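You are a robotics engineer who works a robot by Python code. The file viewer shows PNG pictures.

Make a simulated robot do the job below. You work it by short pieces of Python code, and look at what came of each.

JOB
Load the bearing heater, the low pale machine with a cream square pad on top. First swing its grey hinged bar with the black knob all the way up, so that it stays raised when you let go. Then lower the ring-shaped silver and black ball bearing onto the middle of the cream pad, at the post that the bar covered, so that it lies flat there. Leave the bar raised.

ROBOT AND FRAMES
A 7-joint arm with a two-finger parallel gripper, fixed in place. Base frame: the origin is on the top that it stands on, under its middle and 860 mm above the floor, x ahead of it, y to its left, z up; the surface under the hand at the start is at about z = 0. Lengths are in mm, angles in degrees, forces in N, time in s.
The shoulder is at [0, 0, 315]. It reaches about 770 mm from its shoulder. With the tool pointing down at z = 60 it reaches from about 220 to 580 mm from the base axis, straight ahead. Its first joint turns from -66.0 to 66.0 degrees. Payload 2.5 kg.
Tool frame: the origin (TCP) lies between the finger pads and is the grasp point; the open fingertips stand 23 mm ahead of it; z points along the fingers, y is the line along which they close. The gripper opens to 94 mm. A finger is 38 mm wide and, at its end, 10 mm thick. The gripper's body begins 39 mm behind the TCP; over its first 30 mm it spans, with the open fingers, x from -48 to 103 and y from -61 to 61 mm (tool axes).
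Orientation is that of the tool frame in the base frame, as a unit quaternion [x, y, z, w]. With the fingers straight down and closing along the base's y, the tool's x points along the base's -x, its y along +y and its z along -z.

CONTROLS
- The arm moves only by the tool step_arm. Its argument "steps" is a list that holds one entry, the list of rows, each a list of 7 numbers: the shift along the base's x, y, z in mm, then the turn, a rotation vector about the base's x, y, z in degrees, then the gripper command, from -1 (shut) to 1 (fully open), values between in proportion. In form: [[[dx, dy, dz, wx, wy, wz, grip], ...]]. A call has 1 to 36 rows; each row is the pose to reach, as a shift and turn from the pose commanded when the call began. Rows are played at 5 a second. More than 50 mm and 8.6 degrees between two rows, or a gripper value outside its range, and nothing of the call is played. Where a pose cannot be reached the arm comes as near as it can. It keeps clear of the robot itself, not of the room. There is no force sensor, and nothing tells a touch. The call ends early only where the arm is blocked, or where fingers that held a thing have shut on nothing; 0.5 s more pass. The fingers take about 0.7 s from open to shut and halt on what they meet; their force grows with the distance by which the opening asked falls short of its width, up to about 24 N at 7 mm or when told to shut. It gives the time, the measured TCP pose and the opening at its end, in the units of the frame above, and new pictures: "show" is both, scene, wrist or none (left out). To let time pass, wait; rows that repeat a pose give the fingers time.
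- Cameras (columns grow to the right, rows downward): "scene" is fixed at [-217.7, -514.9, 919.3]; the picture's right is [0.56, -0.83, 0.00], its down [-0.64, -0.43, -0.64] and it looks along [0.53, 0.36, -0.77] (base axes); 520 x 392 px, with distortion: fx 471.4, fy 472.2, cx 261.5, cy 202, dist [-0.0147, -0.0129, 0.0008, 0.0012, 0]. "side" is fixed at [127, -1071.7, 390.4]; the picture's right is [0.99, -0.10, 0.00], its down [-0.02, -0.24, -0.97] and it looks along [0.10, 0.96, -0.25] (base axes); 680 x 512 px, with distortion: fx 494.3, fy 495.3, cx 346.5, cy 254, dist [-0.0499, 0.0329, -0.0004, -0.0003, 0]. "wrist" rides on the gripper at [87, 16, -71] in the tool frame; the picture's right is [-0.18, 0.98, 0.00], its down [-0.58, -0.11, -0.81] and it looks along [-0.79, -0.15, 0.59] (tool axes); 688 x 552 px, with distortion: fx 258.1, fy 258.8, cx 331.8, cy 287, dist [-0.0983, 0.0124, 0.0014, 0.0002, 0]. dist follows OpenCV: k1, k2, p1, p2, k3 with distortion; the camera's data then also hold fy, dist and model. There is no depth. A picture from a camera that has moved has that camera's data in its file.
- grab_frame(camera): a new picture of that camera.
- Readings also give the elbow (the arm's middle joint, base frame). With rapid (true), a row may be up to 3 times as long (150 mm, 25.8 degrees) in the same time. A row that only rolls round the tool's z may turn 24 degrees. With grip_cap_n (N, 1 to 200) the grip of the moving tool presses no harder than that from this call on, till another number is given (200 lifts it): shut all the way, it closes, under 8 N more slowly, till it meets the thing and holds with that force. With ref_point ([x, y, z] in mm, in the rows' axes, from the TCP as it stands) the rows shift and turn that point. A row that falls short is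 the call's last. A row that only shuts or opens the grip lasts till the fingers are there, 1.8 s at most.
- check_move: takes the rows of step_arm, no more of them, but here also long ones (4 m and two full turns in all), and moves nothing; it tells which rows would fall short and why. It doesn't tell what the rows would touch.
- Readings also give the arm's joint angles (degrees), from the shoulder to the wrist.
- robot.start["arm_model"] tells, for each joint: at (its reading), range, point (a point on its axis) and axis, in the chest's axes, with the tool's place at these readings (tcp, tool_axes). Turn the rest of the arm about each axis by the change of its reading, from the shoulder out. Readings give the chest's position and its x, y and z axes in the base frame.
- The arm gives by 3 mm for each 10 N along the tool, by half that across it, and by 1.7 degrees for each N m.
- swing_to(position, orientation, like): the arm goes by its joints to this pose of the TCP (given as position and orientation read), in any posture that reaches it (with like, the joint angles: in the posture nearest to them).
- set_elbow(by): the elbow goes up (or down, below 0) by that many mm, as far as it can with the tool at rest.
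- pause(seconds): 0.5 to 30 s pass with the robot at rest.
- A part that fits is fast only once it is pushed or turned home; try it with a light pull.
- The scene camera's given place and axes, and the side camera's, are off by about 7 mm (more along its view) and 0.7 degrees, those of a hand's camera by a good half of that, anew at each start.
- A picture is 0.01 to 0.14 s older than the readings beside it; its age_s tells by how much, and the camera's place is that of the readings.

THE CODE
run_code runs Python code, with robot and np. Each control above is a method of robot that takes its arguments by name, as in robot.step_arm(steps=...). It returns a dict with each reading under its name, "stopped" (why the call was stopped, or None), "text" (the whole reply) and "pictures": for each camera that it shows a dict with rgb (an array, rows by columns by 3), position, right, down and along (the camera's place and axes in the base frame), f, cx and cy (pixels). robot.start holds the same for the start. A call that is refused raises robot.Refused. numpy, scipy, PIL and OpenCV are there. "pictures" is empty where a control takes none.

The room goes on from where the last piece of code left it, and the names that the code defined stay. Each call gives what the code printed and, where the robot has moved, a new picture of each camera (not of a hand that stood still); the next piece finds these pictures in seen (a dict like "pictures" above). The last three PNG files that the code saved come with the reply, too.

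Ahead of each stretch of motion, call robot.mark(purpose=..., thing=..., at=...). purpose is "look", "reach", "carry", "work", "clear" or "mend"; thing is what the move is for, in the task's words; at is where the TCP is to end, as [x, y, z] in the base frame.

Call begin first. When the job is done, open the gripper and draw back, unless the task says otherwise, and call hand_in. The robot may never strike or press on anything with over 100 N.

Request:
begin()

```text
The code runs in /workdir/runs/start0.
time: 0.0
position: [307.2, -253.9, 448.5]
orientation: [0.0, 1.0, 0.0, 0.001]
width: 94.1
joint angles: [39.7, 13.8, 0.0, 77.8, 0.0, 88.5, -39.7]
elbow: [73.7, -60.2, 600.2]
chest position: [0.3, -0.2, 314.7]
chest axes: [[1.0, 0.0004, 0.0], [-0.0004, 1.0, 0.0], [0.0, 0.0, 1.0]]
at 0 s; pictures: scene, wrist, side
```

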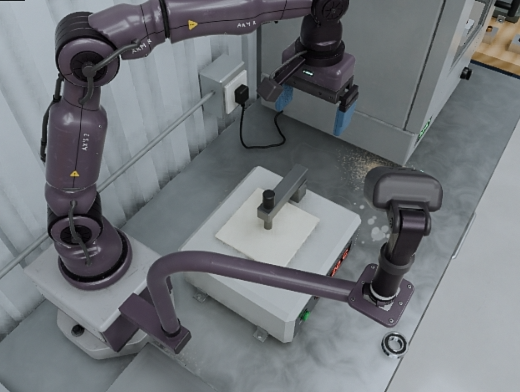

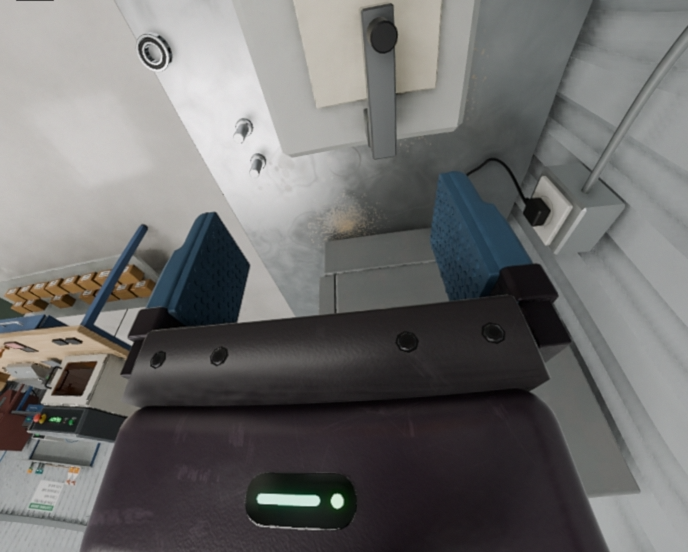

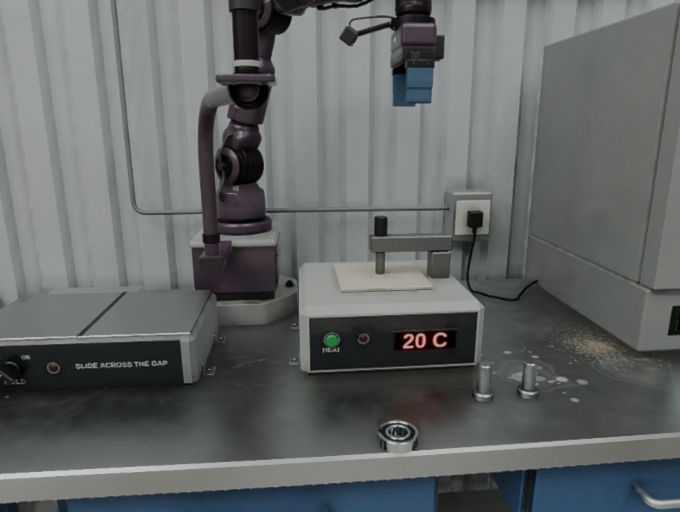

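```python
import cv2, json
from PIL import Image
st=robot.start
print(st.keys())
print(st['arm_model'])
for k,v in st['pictures'].items():
    print(k,{a:b for a,b in v.items() if a!='rgb'})
def crop(p,box,s,name):
    im=Image.fromarray(p['rgb']).crop(box); im=im.resize((im.width*s,im.height*s),Image.BICUBIC); im.save(name)
P0=st['pictures']
crop(P0['scene'],(170,140,430,380),4,'a.png')
crop(P0['side'],(280,190,560,470),4,'b.png')
crop(P0['wrist'],(120,0,500,200),3,'c.png')
```

```text
dict_keys(['stopped', 'text', 'time', 'position', 'orientation', 'width', 'joint angles', 'elbow', 'chest position', 'chest axes', 'pictures', 'arm_model'])
{'at': [39.67, 13.76, -0.04, 77.76, 0.01, 88.48, -39.72], 'range': [[-64.0, 64.0], [-84.0, 118.0], [-147.0, 147.0], [2.0, 147.0], [-164.0, 164.0], [-115.0, 115.0], [-172.0, 172.0]], 'point': [[0.0, 0.0, -115.0], [0.0, 0.0, 0.0], [16.5, -13.7, 87.4], [75.4, -62.5, 284.9], [149.8, -124.3, 309.7], [306.7, -254.6, 304.3], [306.7, -254.6, 240.3]], 'axis': [[0.0, 0.0, -1.0], [0.6383, 0.7698, 0.0], [0.1831, -0.1518, 0.9713], [0.6388, 0.7694, -0.0002], [0.7691, -0.6386, -0.0264], [0.6388, 0.7694, -0.0001], [0.0, -0.0001, -1.0]], 'slides': [False, False, False, False, False, False, False], 'tcp': [306.7, -254.6, 133.3], 'tool_axes': [[-1.0, -0.0004, 0.0], [-0.0004, 1.0, -0.0001], [0.0, -0.0001, -1.0]]}
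scene {'position': array([-217.7, -514.9,  919.3]), 'right': array([ 0.5583, -0.8296,  0.    ]), 'down': array([-0.6378, -0.4293, -0.6394]), 'along': array([ 0.5305,  0.357 , -0.7688]), 'f': 471.4, 'cx': 261.5, 'cy': 202.0, 'fy': 472.2, 'dist': array([-0.0147, -0.0129,  0.0008,  0.0012,  0.    ]), 'model': 'radial', 'age_s': 0.046}
wrist {'position': array([ 219.8, -238.7,  520.3]), 'right': array([1.839e-01, 9.829e-01, 2.000e-04]), 'down': array([ 0.5822, -0.1091,  0.8057]), 'along': array([ 0.792 , -0.148 , -0.5923]), 'f': 258.1, 'cx': 331.8, 'cy': 287.0, 'fy': 258.8, 'dist': array([-0.0983,  0.0124,  0.0014,  0.0002,  0.    ]), 'model': 'radial', 'age_s': 0.039}
side {'position': array([  127. , -1071.7,   390.4]), 'right': array([ 0.9949, -0.1007,  0.    ]), 'down': array([-0.0248, -0.2447, -0.9693]), 'along': array([ 0.0976,  0.9644, -0.2459]), 'f': 494.3, 'cx': 346.5, 'cy': 254.0, 'fy': 495.3, 'dist': array([-0.0499,  0.0329, -0.0004, -0.0003,  0.    ]), 'model': 'radial', 'age_s': 0.066}
at 0 s; pictures: a.png, b.png, c.png
```

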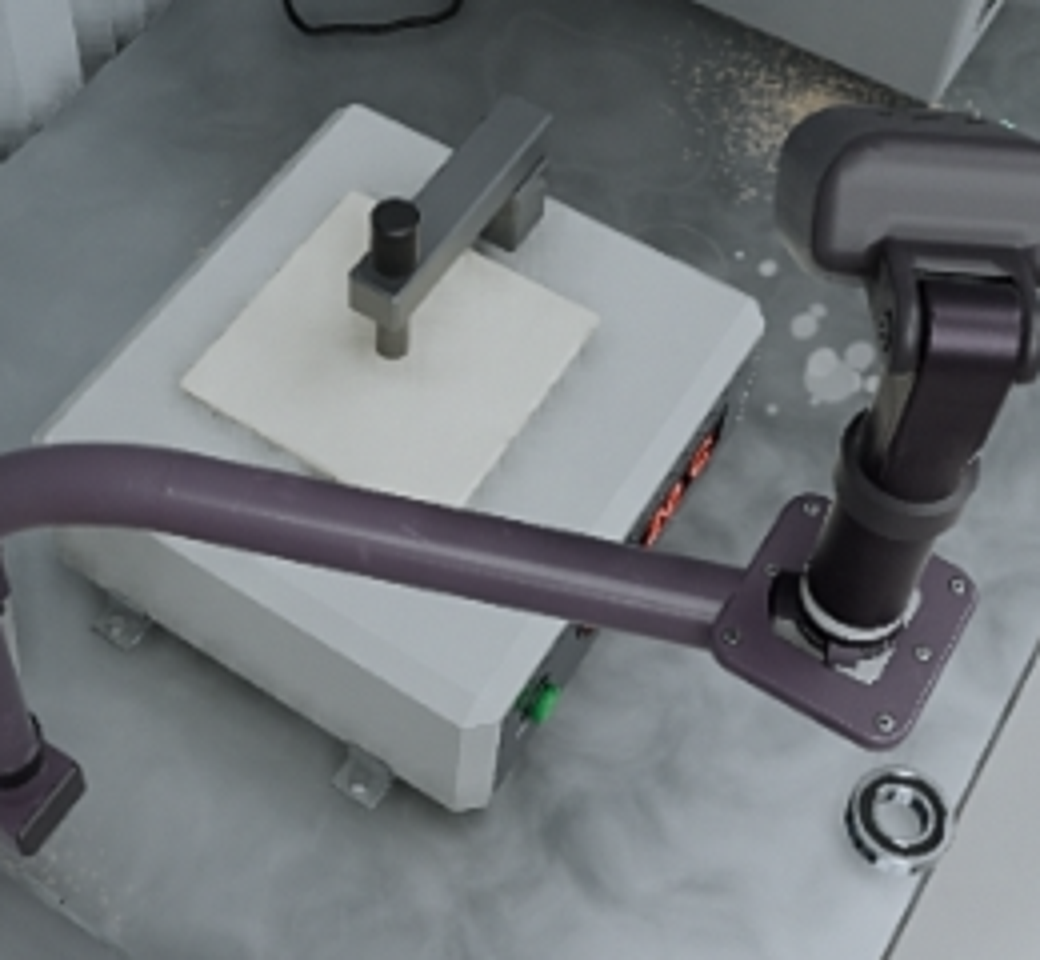

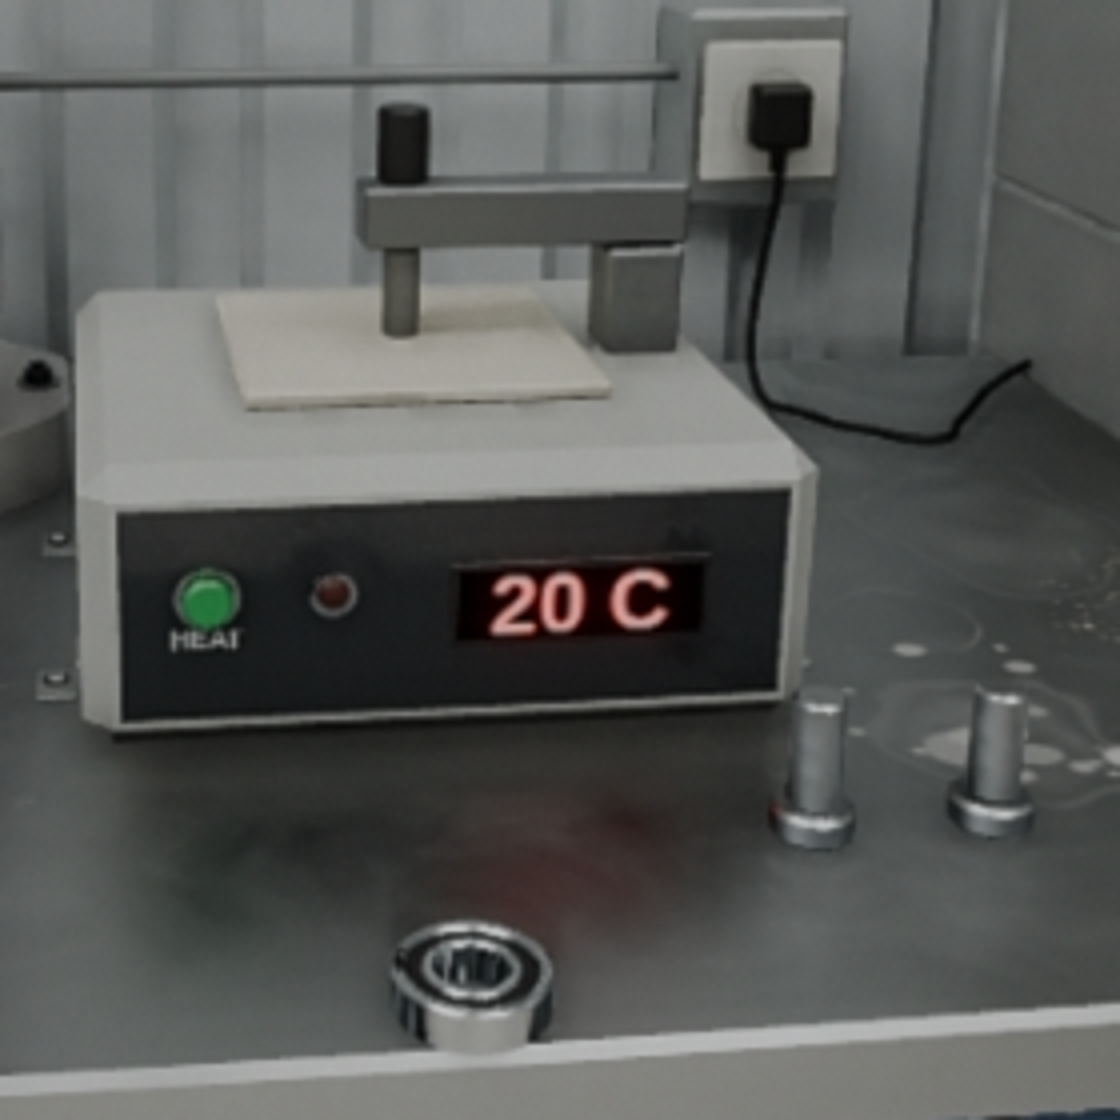

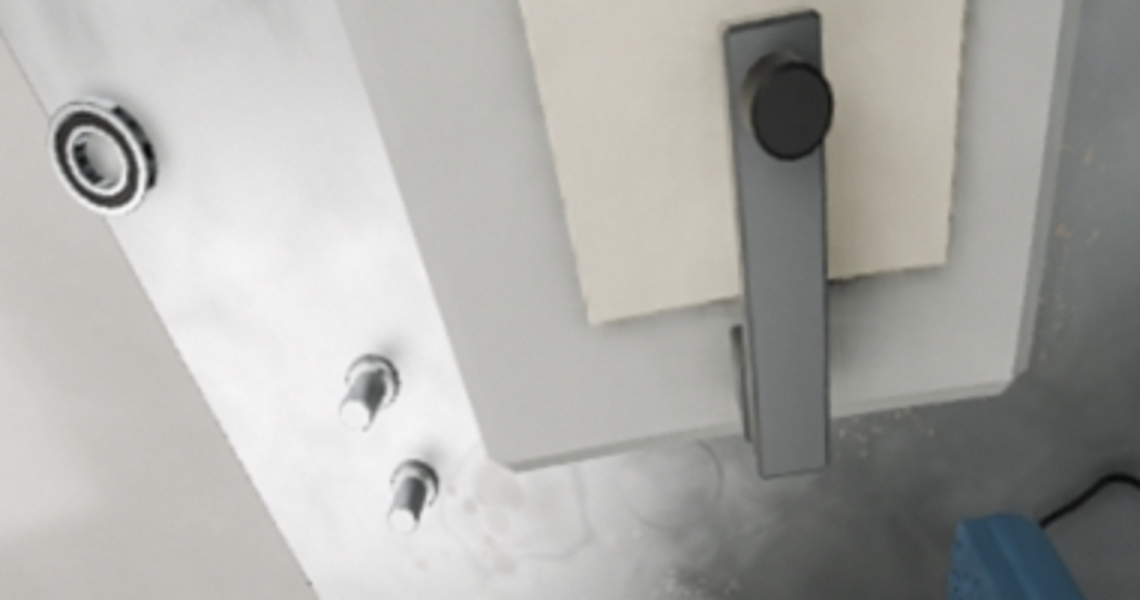

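```python
def Kof(p): return np.array([[p['f'],0,p['cx']],[0,p.get('fy',p['f']),p['cy']],[0,0,1]])
def Rof(p): return np.array([p['right'],p['down'],p['along']])
def ray(p,uv):
    n=cv2.undistortPointsIter(np.array([[uv]],float),Kof(p),np.array(p['dist'],float),None,None,(3,100,1e-10))[0,0]
    d=Rof(p).T@np.array([n[0],n[1],1.]); return np.array(p['position'],float),d/np.linalg.norm(d)
def proj(p,X):
    X=np.atleast_2d(np.array(X,float)); Xc=(X-p['position'])@Rof(p).T
    return cv2.projectPoints(Xc,np.zeros(3),np.zeros(3),Kof(p),np.array(p['dist'],float))[0][:,0]
def tri(obs):
    A=np.zeros((3,3));b=np.zeros(3);rs=[]
    for p,uv in obs:
        o,d=ray(p,uv);M=np.eye(3)-np.outer(d,d);A+=M;b+=M@o;rs.append((o,M))
    X=np.linalg.solve(A,b)
    return X.round(1),[round(float(np.linalg.norm(M@(X-o))),1) for o,M in rs]
def onz(p,uv,z):
    o,d=ray(p,uv); return (o+d*(z-o[2])/d[2]).round(1)
def gcrop(p,box,s,name,step=10,pts=None):
    im=Image.fromarray(p['rgb'] if isinstance(p,dict) else p).crop(box); im=np.array(im.resize((im.width*s,im.height*s),Image.BICUBIC))
    for u in range((box[0]+step-1)//step*step,box[2],step):
        x=int((u-box[0]+.5)*s); cv2.line(im,(x,0),(x,8),(255,255,0),1); cv2.putText(im,str(u),(x-12,20),0,.4,(255,255,0),1)
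        for v in range((box[1]+step-1)//step*step,box[3],step):
            y=int((v-box[1]+.5)*s); cv2.circle(im,(x,y),1,(255,0,0),-1)
    for v in range((box[1]+step-1)//step*step,box[3],step):
        y=int((v-box[1]+.5)*s); cv2.line(im,(0,y),(8,y),(255,255,0),1); cv2.putText(im,str(v),(10,y+4),0,.4,(255,255,0),1)
    if pts is not None:
        for u,v in pts: cv2.circle(im,(int((u-box[0]+.5)*s),int((v-box[1]+.5)*s)),2,(0,255,0),-1)
    Image.fromarray(im).save(name)
def avg(cam,n=6):
    fs=[robot.grab_frame(camera=cam)['pictures'][cam] for i in range(n)]
    p=dict(fs[-1]); p['rgb']=np.mean([f['rgb'].astype(float) for f in fs],0).round().astype(np.uint8); return p
A0={c:avg(c) for c in ['scene','side','wrist']}
gcrop(A0['scene'],(205,155,330,280),9,'a.png')
gcrop(A0['side'],(325,205,465,300),9,'b.png')
gcrop(A0['wrist'],(290,0,450,170),7,'c.png')
```

```text
at 0 s; pictures: a.png, b.png, c.png
```

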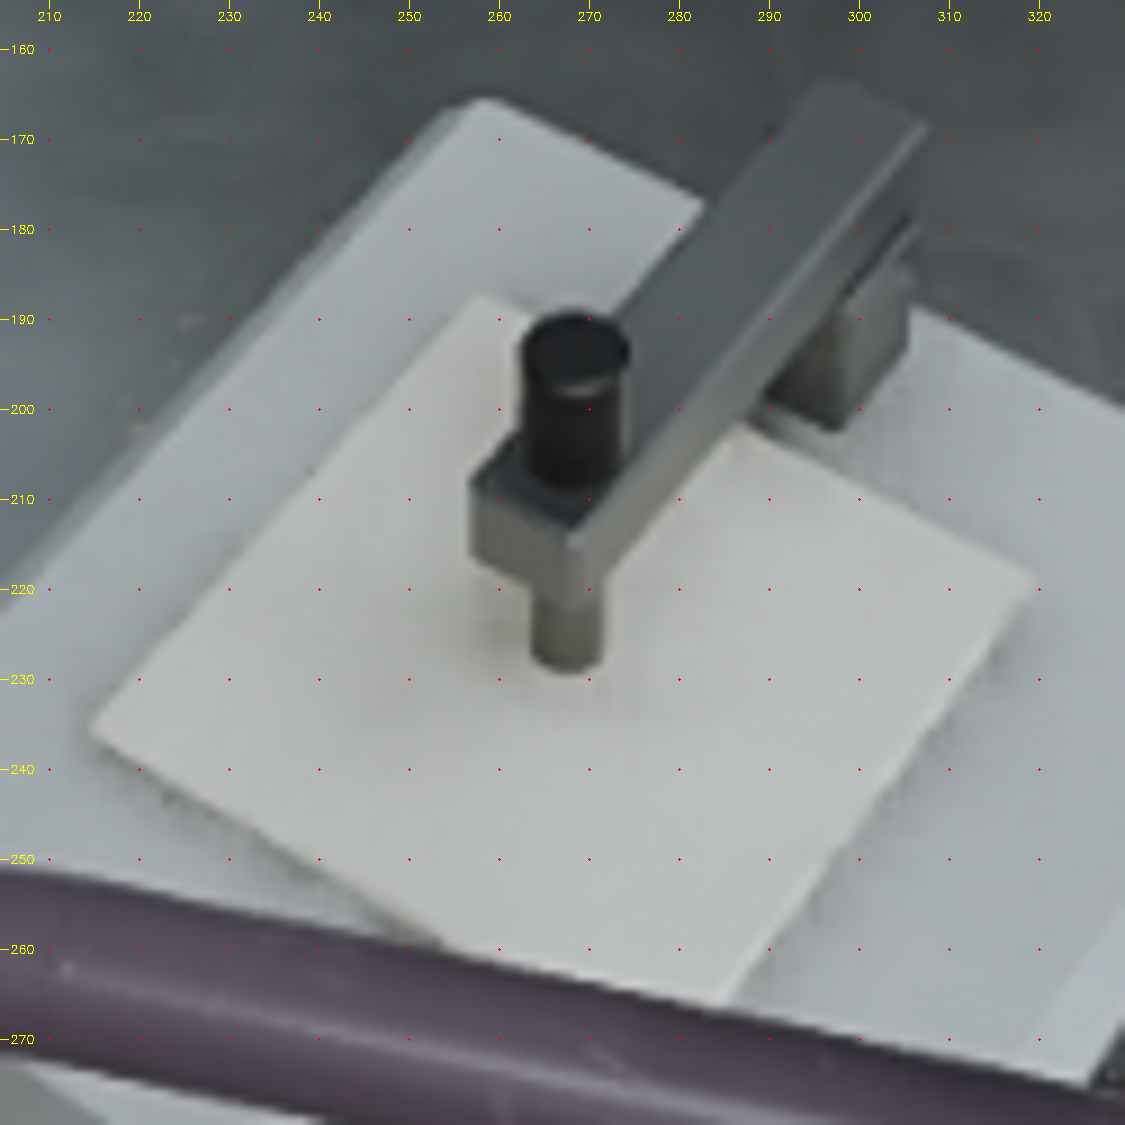

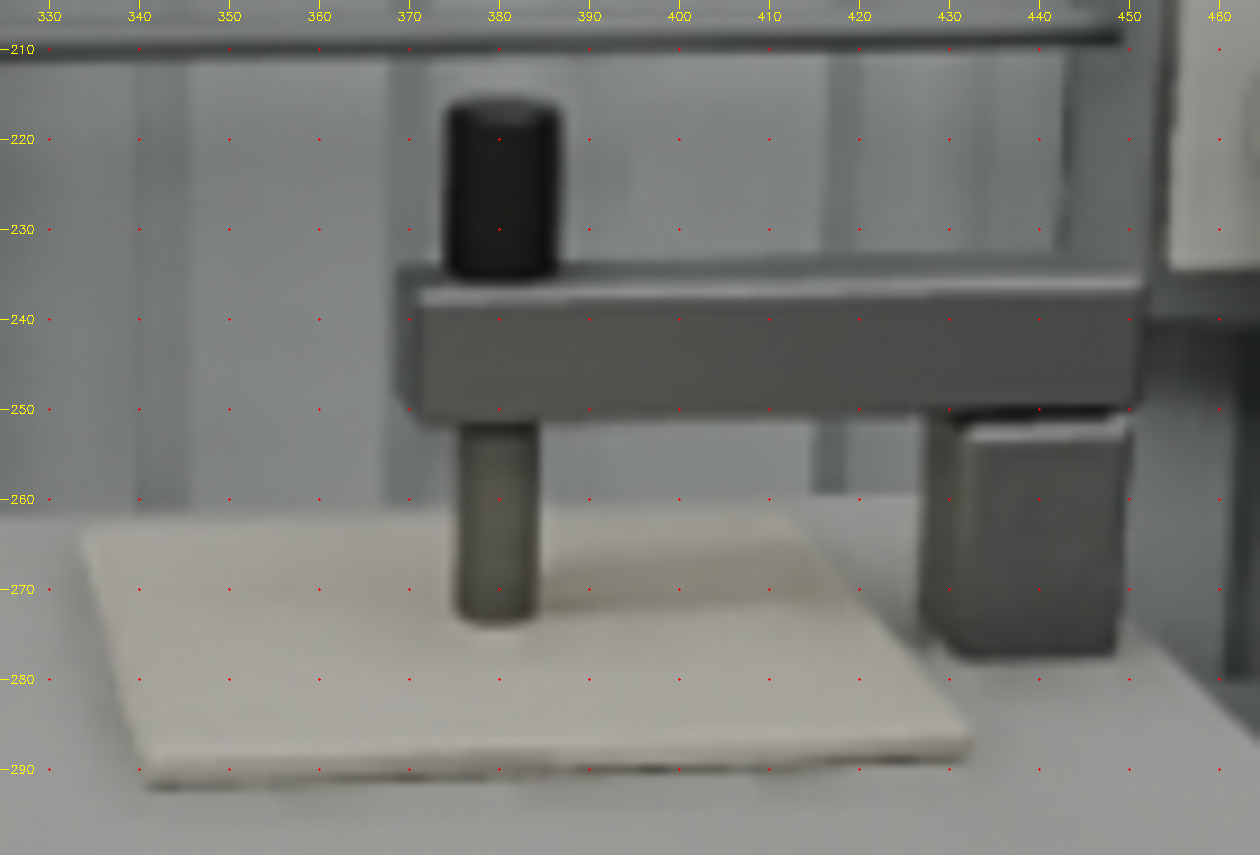

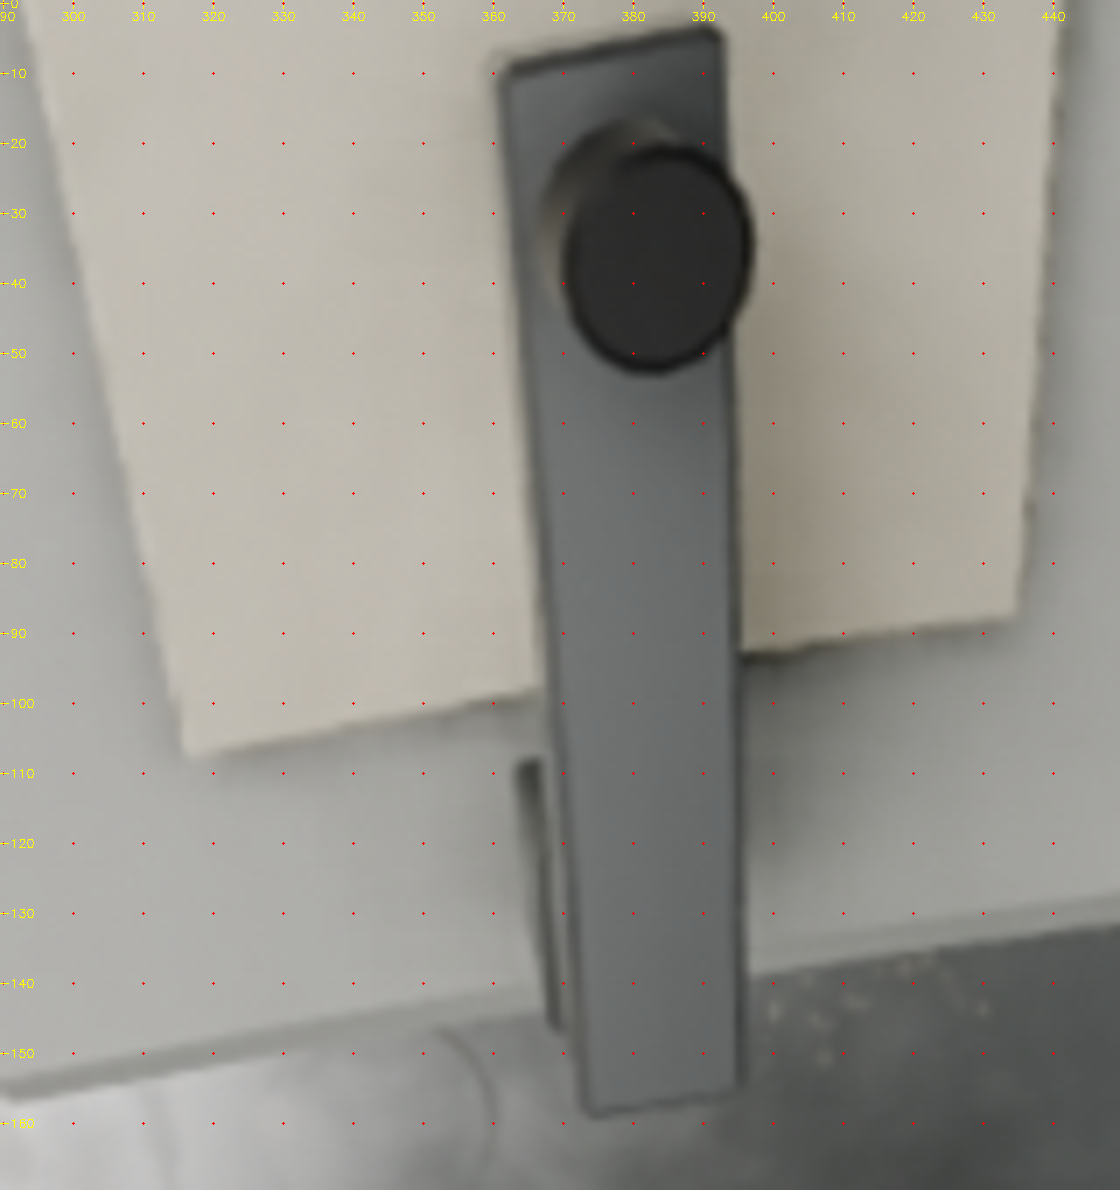

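```python
S,D,W=A0['scene'],A0['side'],A0['wrist']
pts={
'knobtop':[(S,(268.5,193.6)),(D,(380.5,216.8)),(W,(383.6,36.5))],
'bar_far_-y':[(S,(307.7,168.5)),(D,(451.5,235.5)),(W,(372.8,159.5))],
'bar_far_+y':[(S,(297,162.7)),(W,(396.4,156.2))],
'bar_near_-y':[(S,(268.2,214)),(D,(371,237)),(W,(360.7,8.5))],
'bar_near_+y':[(S,(256.8,208)),(D,(368.7,234.2)),(W,(393,2.8))],
'pad_far_-y':[(S,(319.7,218.8)),(D,(432.3,286)),(W,(316,107.5))],
'pad_far_+y':[(S,(257.5,187.2)),(D,(412,261)),(W,(435,87.7))],
'pad_near_+y':[(S,(214.3,235.5)),(D,(333.6,263))],
'postbase':[(S,(267.6,226.2)),(D,(379.7,273))],
}
for k,v in pts.items():
    print(k,tri(v), tri(v[:2]) , tri(v[1:]) if len(v)==3 else '')
gcrop(A0['scene'],(370,320,420,370),18,'a.png')
gcrop(A0['side'],(368,410,428,465),16,'b.png')
gcrop(A0['wrist'],(125,22,185,82),16,'c.png')
```

```text
knobtop (array([ 269.8, -201.8,  238.7]), [5.9, 7.2, 10.9]) (array([ 278.1, -197. ,  235.6]), [0.6, 0.6]) (array([ 267.8, -202.9,  235.5]), [8.6, 8.6])
bar_far_-y (array([ 399.7, -215.8,  201.8]), [6.6, 6.0, 11.0]) (array([ 407.8, -211. ,  201.1]), [0.3, 0.3]) (array([ 397.7, -218.2,  199.2]), [8.1, 8.1])
bar_far_+y (array([ 372.5, -197.3,  238.9]), [5.6, 5.6]) (array([ 372.5, -197.3,  238.9]), [5.6, 5.6]) 
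bar_near_-y (array([ 250.4, -215.4,  205.8]), [6.2, 7.9, 11.2]) (array([ 259.2, -209.3,  201.3]), [0.6, 0.6]) (array([ 248.3, -217.5,  202.5]), [9.0, 9.0])
bar_near_+y (array([ 250.7, -187.7,  204.9]), [6.0, 7.5, 11.0]) (array([ 259.1, -182.4,  200.9]), [0.9, 0.9]) (array([ 248.6, -188.7,  201.7]), [8.7, 8.7])
pad_far_-y (array([ 348.6, -281.3,  130.6]), [7.7, 6.7, 11.7]) (array([ 358. , -275.5,  127.1]), [1.2, 1.2]) (array([ 346.2, -284.2,  127.3]), [8.5, 8.5])
pad_far_+y (array([ 349.2, -123. ,  131.8]), [6.6, 7.1, 11.4]) (array([ 358.3, -116.4,  128.8]), [0.2, 0.2]) (array([ 347.2, -125.3,  129.4]), [8.8, 8.8])
pad_near_+y (array([ 198.1, -117.7,  129.5]), [0.6, 0.6]) (array([ 198.1, -117.7,  129.5]), [0.6, 0.6]) 
postbase (array([ 278.9, -195.6,  129.3]), [1.0, 1.0]) (array([ 278.9, -195.6,  129.3]), [1.0, 1.0])
at 0 s; pictures: a.png, b.png, c.png
```

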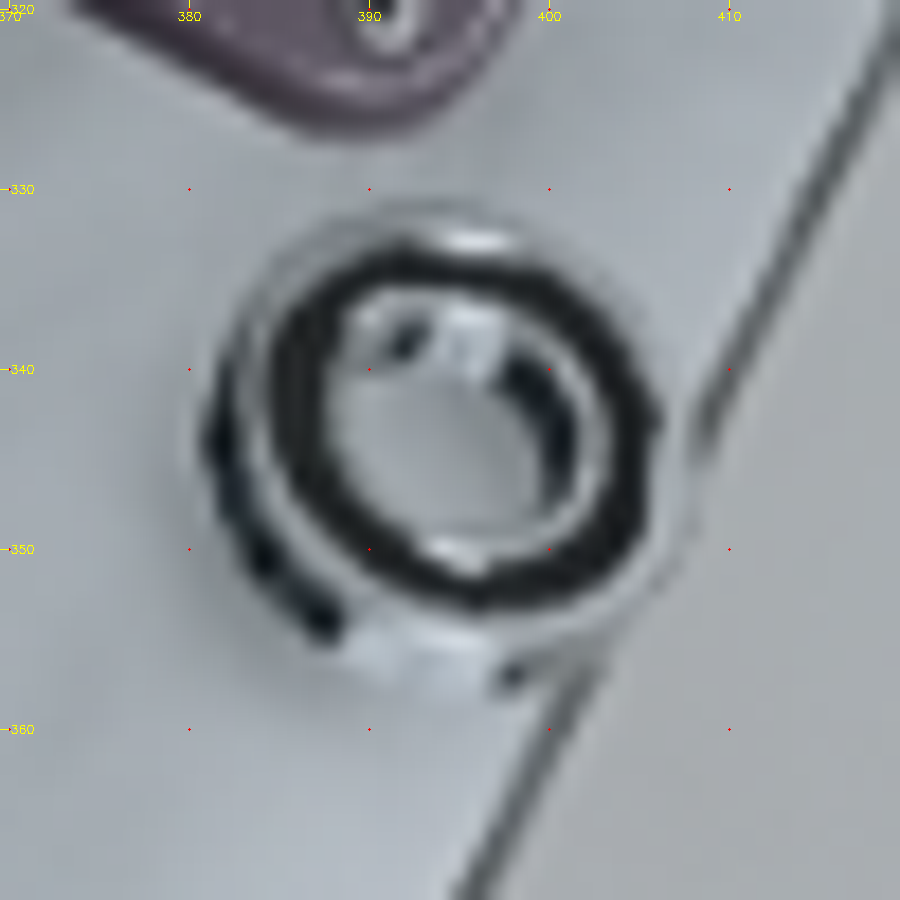

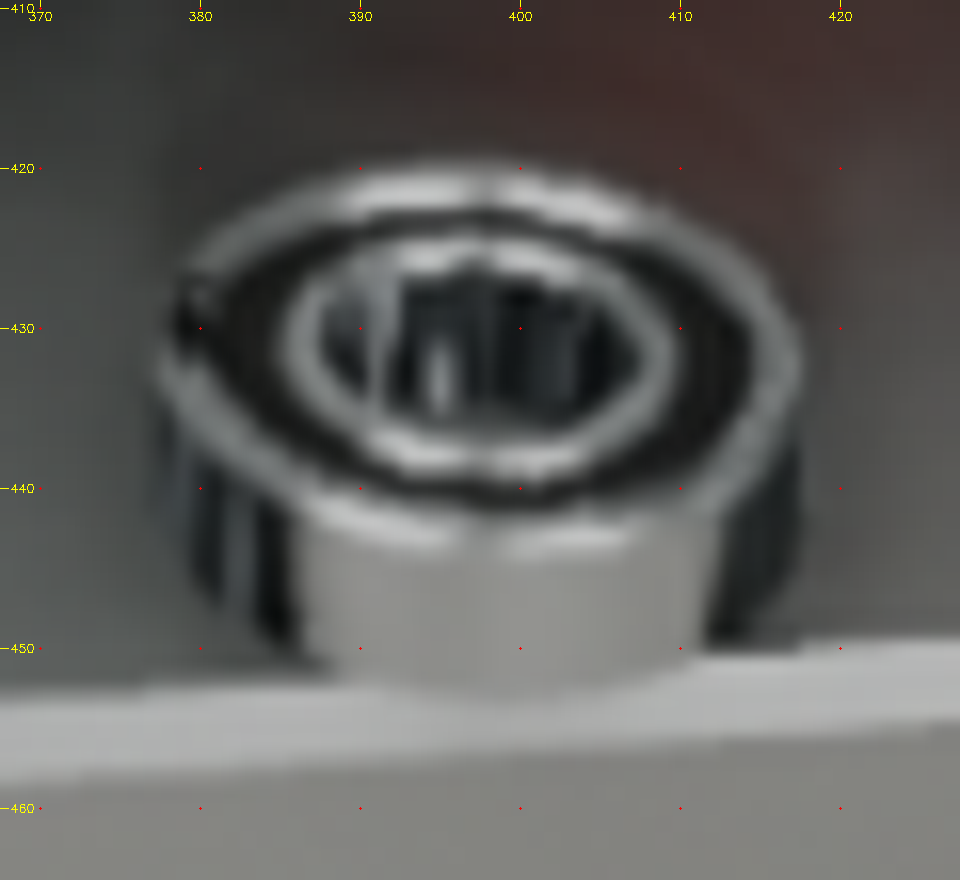

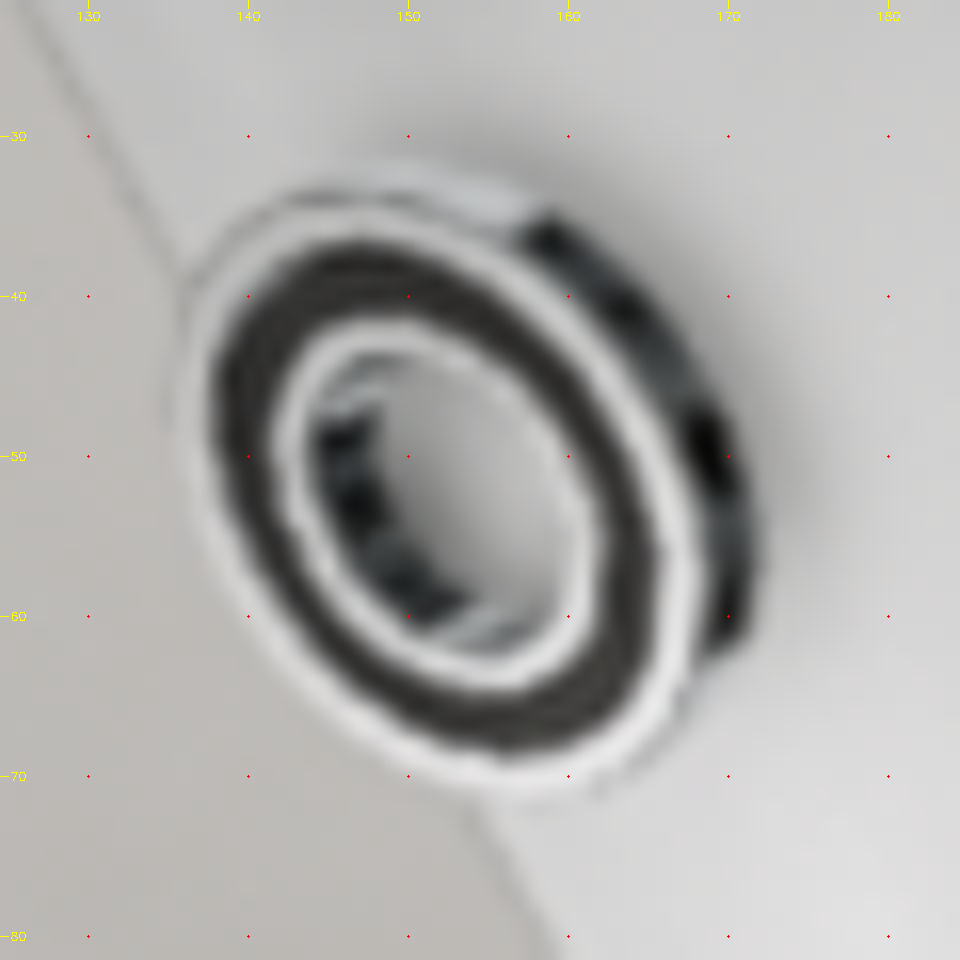

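```python
from scipy.spatial.transform import Rotation as Rot
print(tri([(S,(395,343.2)),(D,(397.6,431.7))]),tri([(S,(395,343.2)),(D,(397.6,431.7)),(W,(151.8,52.8))]))
tcp0=np.array(st['position']);R0=Rot.from_quat(st['orientation']).as_matrix()
fp=np.array([[x,y,23] for x in(-19,19) for y in(-57,-47,47,57)])
FP=fp@R0.T+tcp0
gcrop(S,(255,50,375,150),9,'a.png',pts=proj(S,FP))
gcrop(D,(375,10,460,120),10,'b.png',pts=proj(D,FP))
gcrop(W,(110,150,590,420),3,'c.png',step=20,pts=proj(W,FP))
print(proj(W,FP))
```

```text
(array([ 250.6, -521.4,   12.3]), [1.7, 1.7]) (array([ 241.7, -525.6,   19.8]), [7.6, 7.5, 11.4])
[[245.02535966 276.04079128]
 [260.66097439 274.00576104]
 [426.94770083 253.55184142]
 [445.88128331 251.36271795]
 [210.83195058 227.51669806]
 [229.35087993 224.09624198]
 [435.56948482 192.08493762]
 [459.39902051 189.10729652]]
at 0 s; pictures: a.png, b.png, c.png
```

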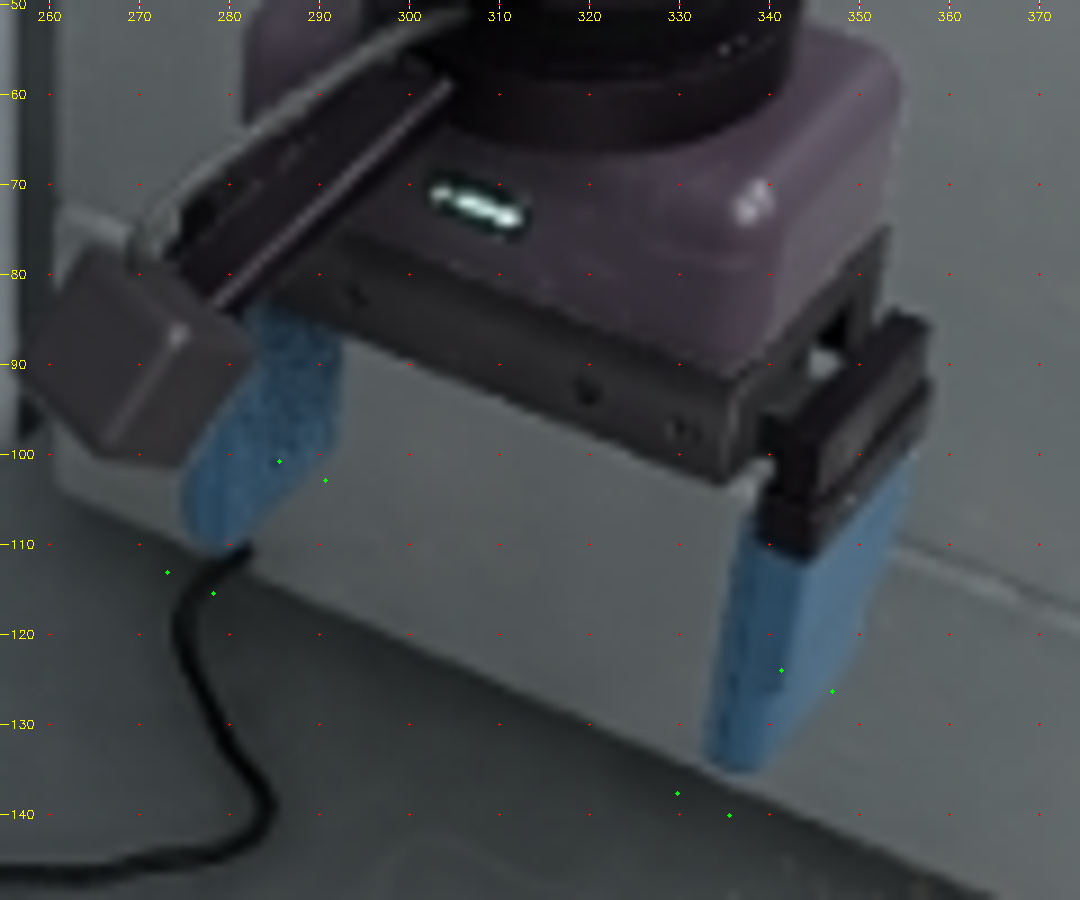

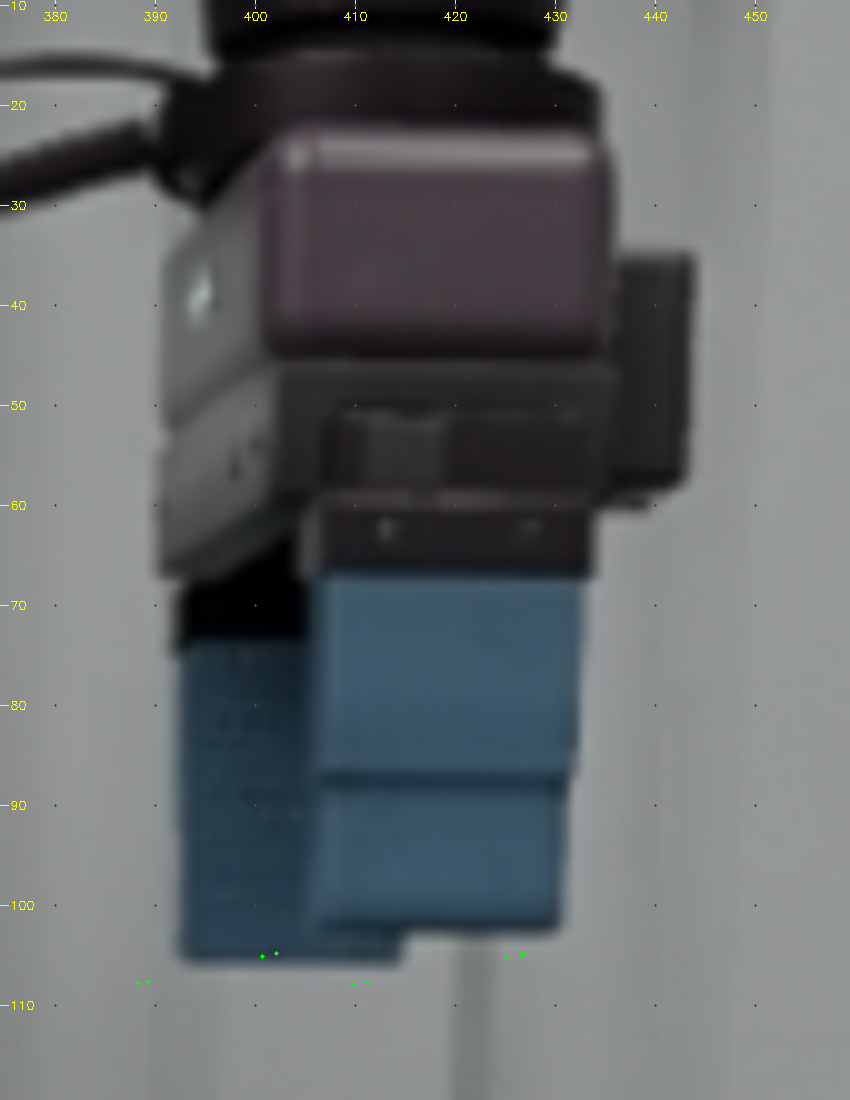

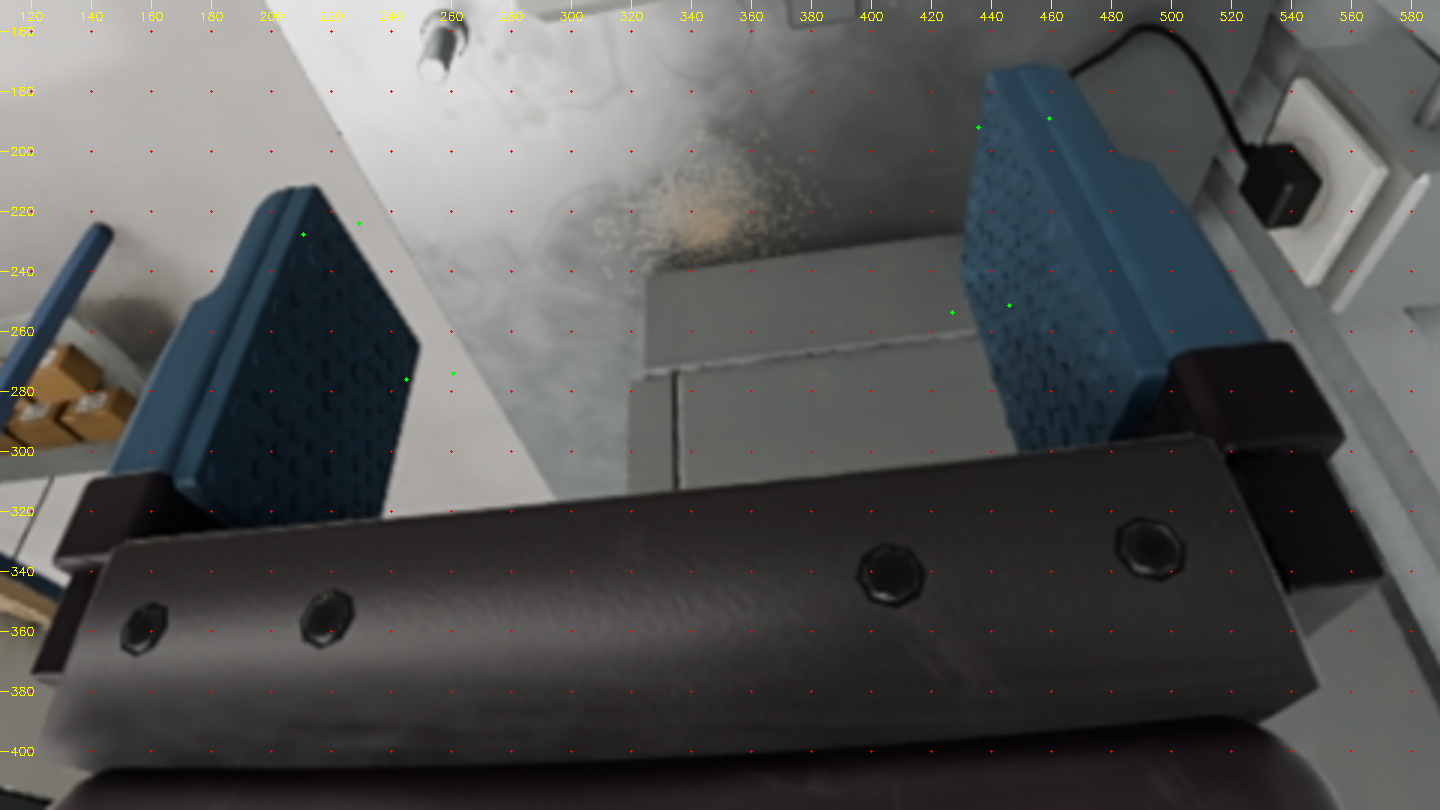

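```python
gcrop(W,(180,195,270,285),11,'a.png')
gcrop(W,(405,160,495,250),11,'b.png')
gcrop(D,(280,250,560,420),5,'c.png')
```

```text
at 0 s; pictures: a.png, b.png, c.png
```

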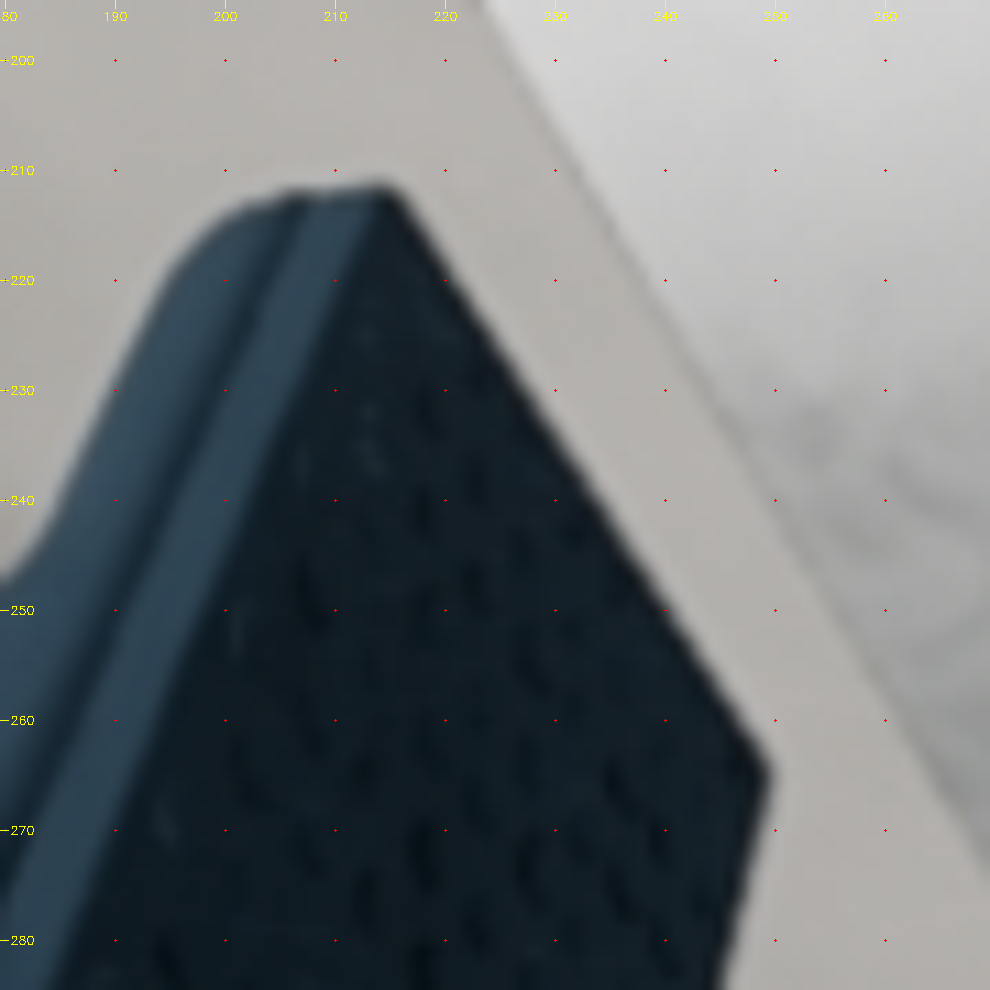

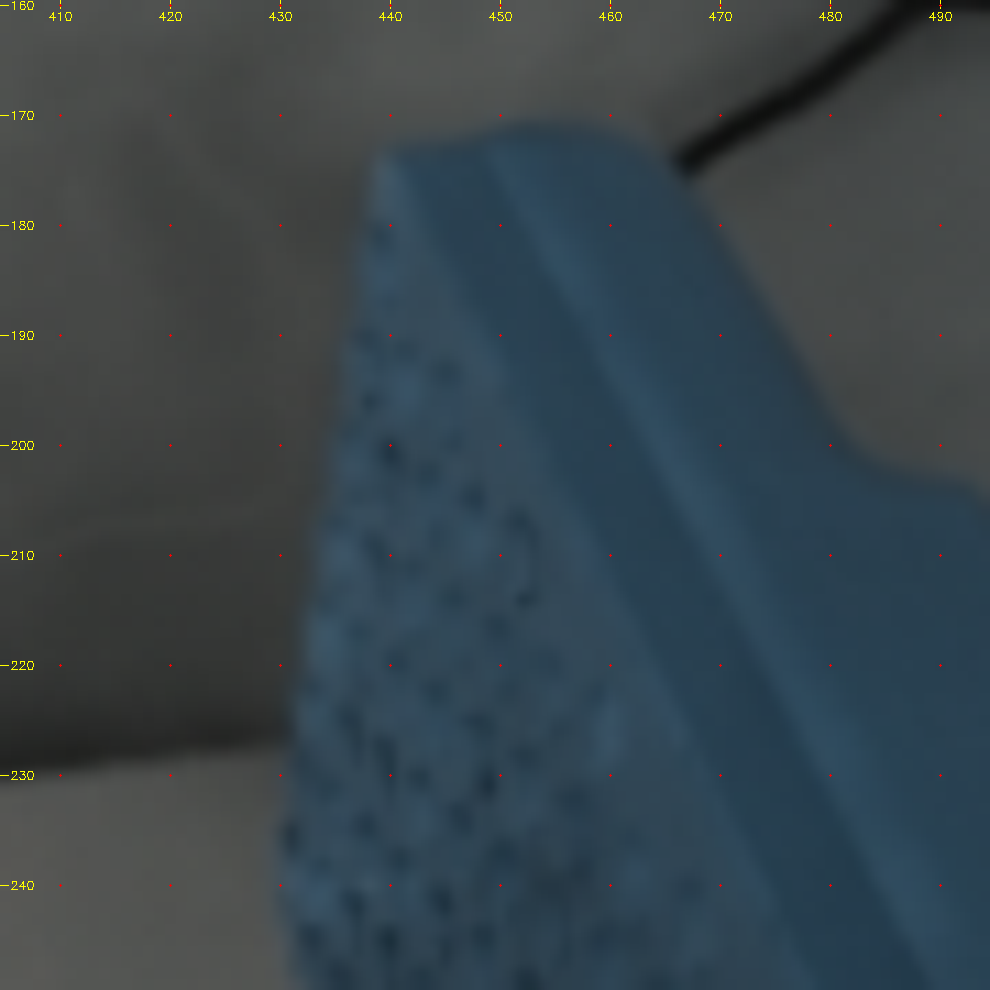

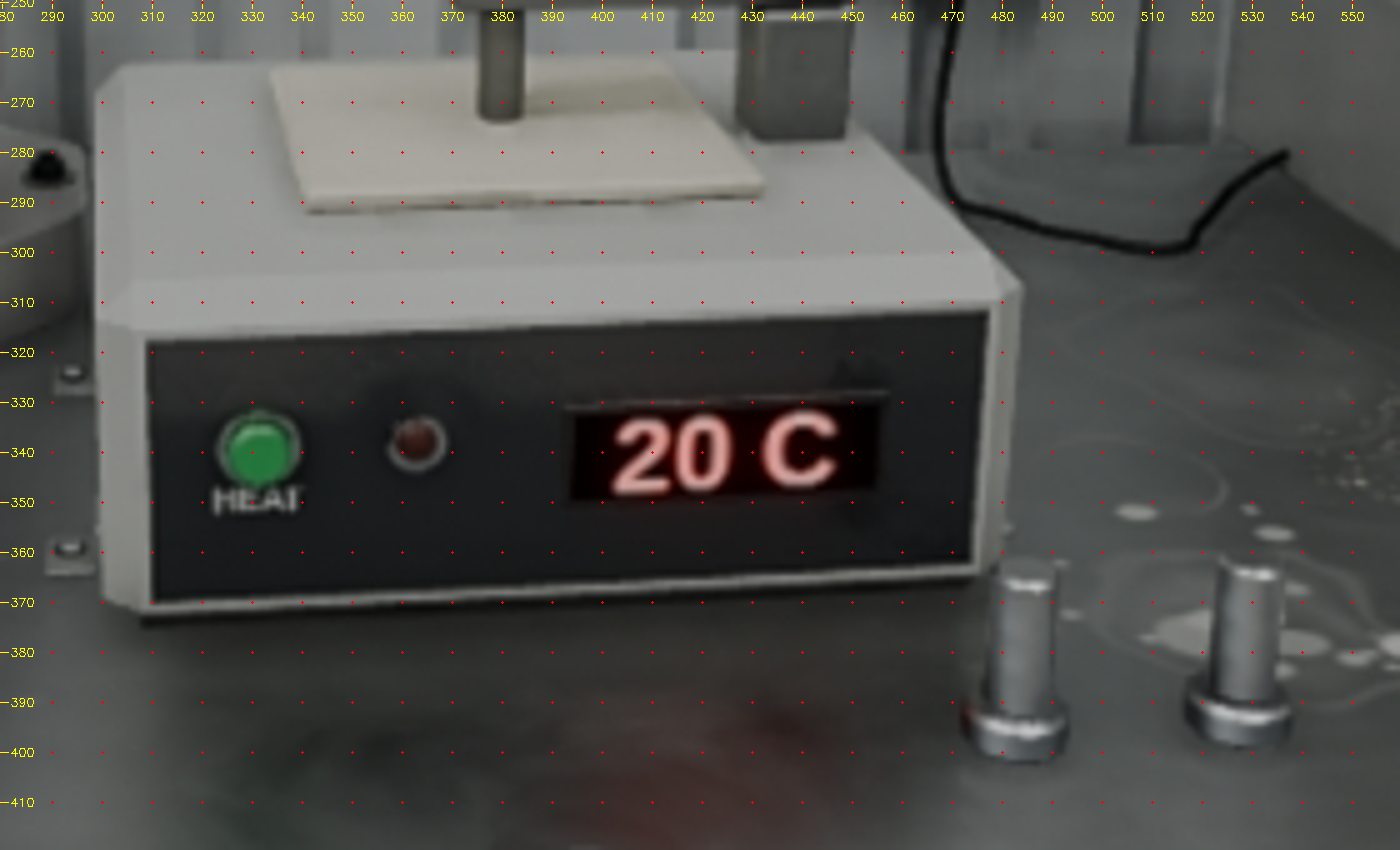

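```python
fw={'n-':(214.7,210.7),'n+':(438.7,172.5),'f-':(249.8,264.3),'f+':(429.6,239)}
for k,uv in fw.items():
    o,d=ray(W,uv); o=R0.T@(o-tcp0); d=R0.T@d
    y=47 if k[1]=='+' else -47
    print(k,o.round(1),d.round(3),(o+d*(y-o[1])/d[1]).round(1))
print(W['position'],P0['wrist']['position'])
for k,(a,b) in {'n+':((281.3,111),(393,106)),'f+':((291.8,99),(414.8,105.8)),'n-':((333,133.5),(404.7,102.8)),'f-o':((349.5,122),(430.5,102.7))}.items():
    X,e=tri([(S,a),(D,b)]); print(k,X,e,(R0.T@(X-tcp0)).round(1))
```

```text
n- [ 87.3  15.2 -72. ] [-0.46  -0.502  0.732] [ 30.2 -47.   18.8]
n+ [ 87.3  15.2 -72. ] [-0.508  0.275  0.816] [28.5 47.  22.3]
f- [ 87.3  15.2 -72. ] [-0.645 -0.431  0.631] [ -5.9 -47.   19.2]
f+ [ 87.3  15.2 -72. ] [-0.69   0.231  0.686] [-7.6 47.  22.2]
[ 219.8 -238.7  520.3] [ 219.8 -238.7  520.3]
n+ [ 295.1 -207.5  428.9] [1.1, 1.1] [12.1 46.4 19.6]
f+ [ 332.7 -205.   428.8] [0.2, 0.2] [-25.5  48.9  19.8]
n- [ 294.4 -302.2  429.3] [0.6, 0.6] [ 12.8 -48.3  19.2]
f-o [ 332.4 -311.   429.4] [0.7, 0.7] [-25.2 -57.1  19.2]
at 0 s; pictures: none, as the robot has not moved
```

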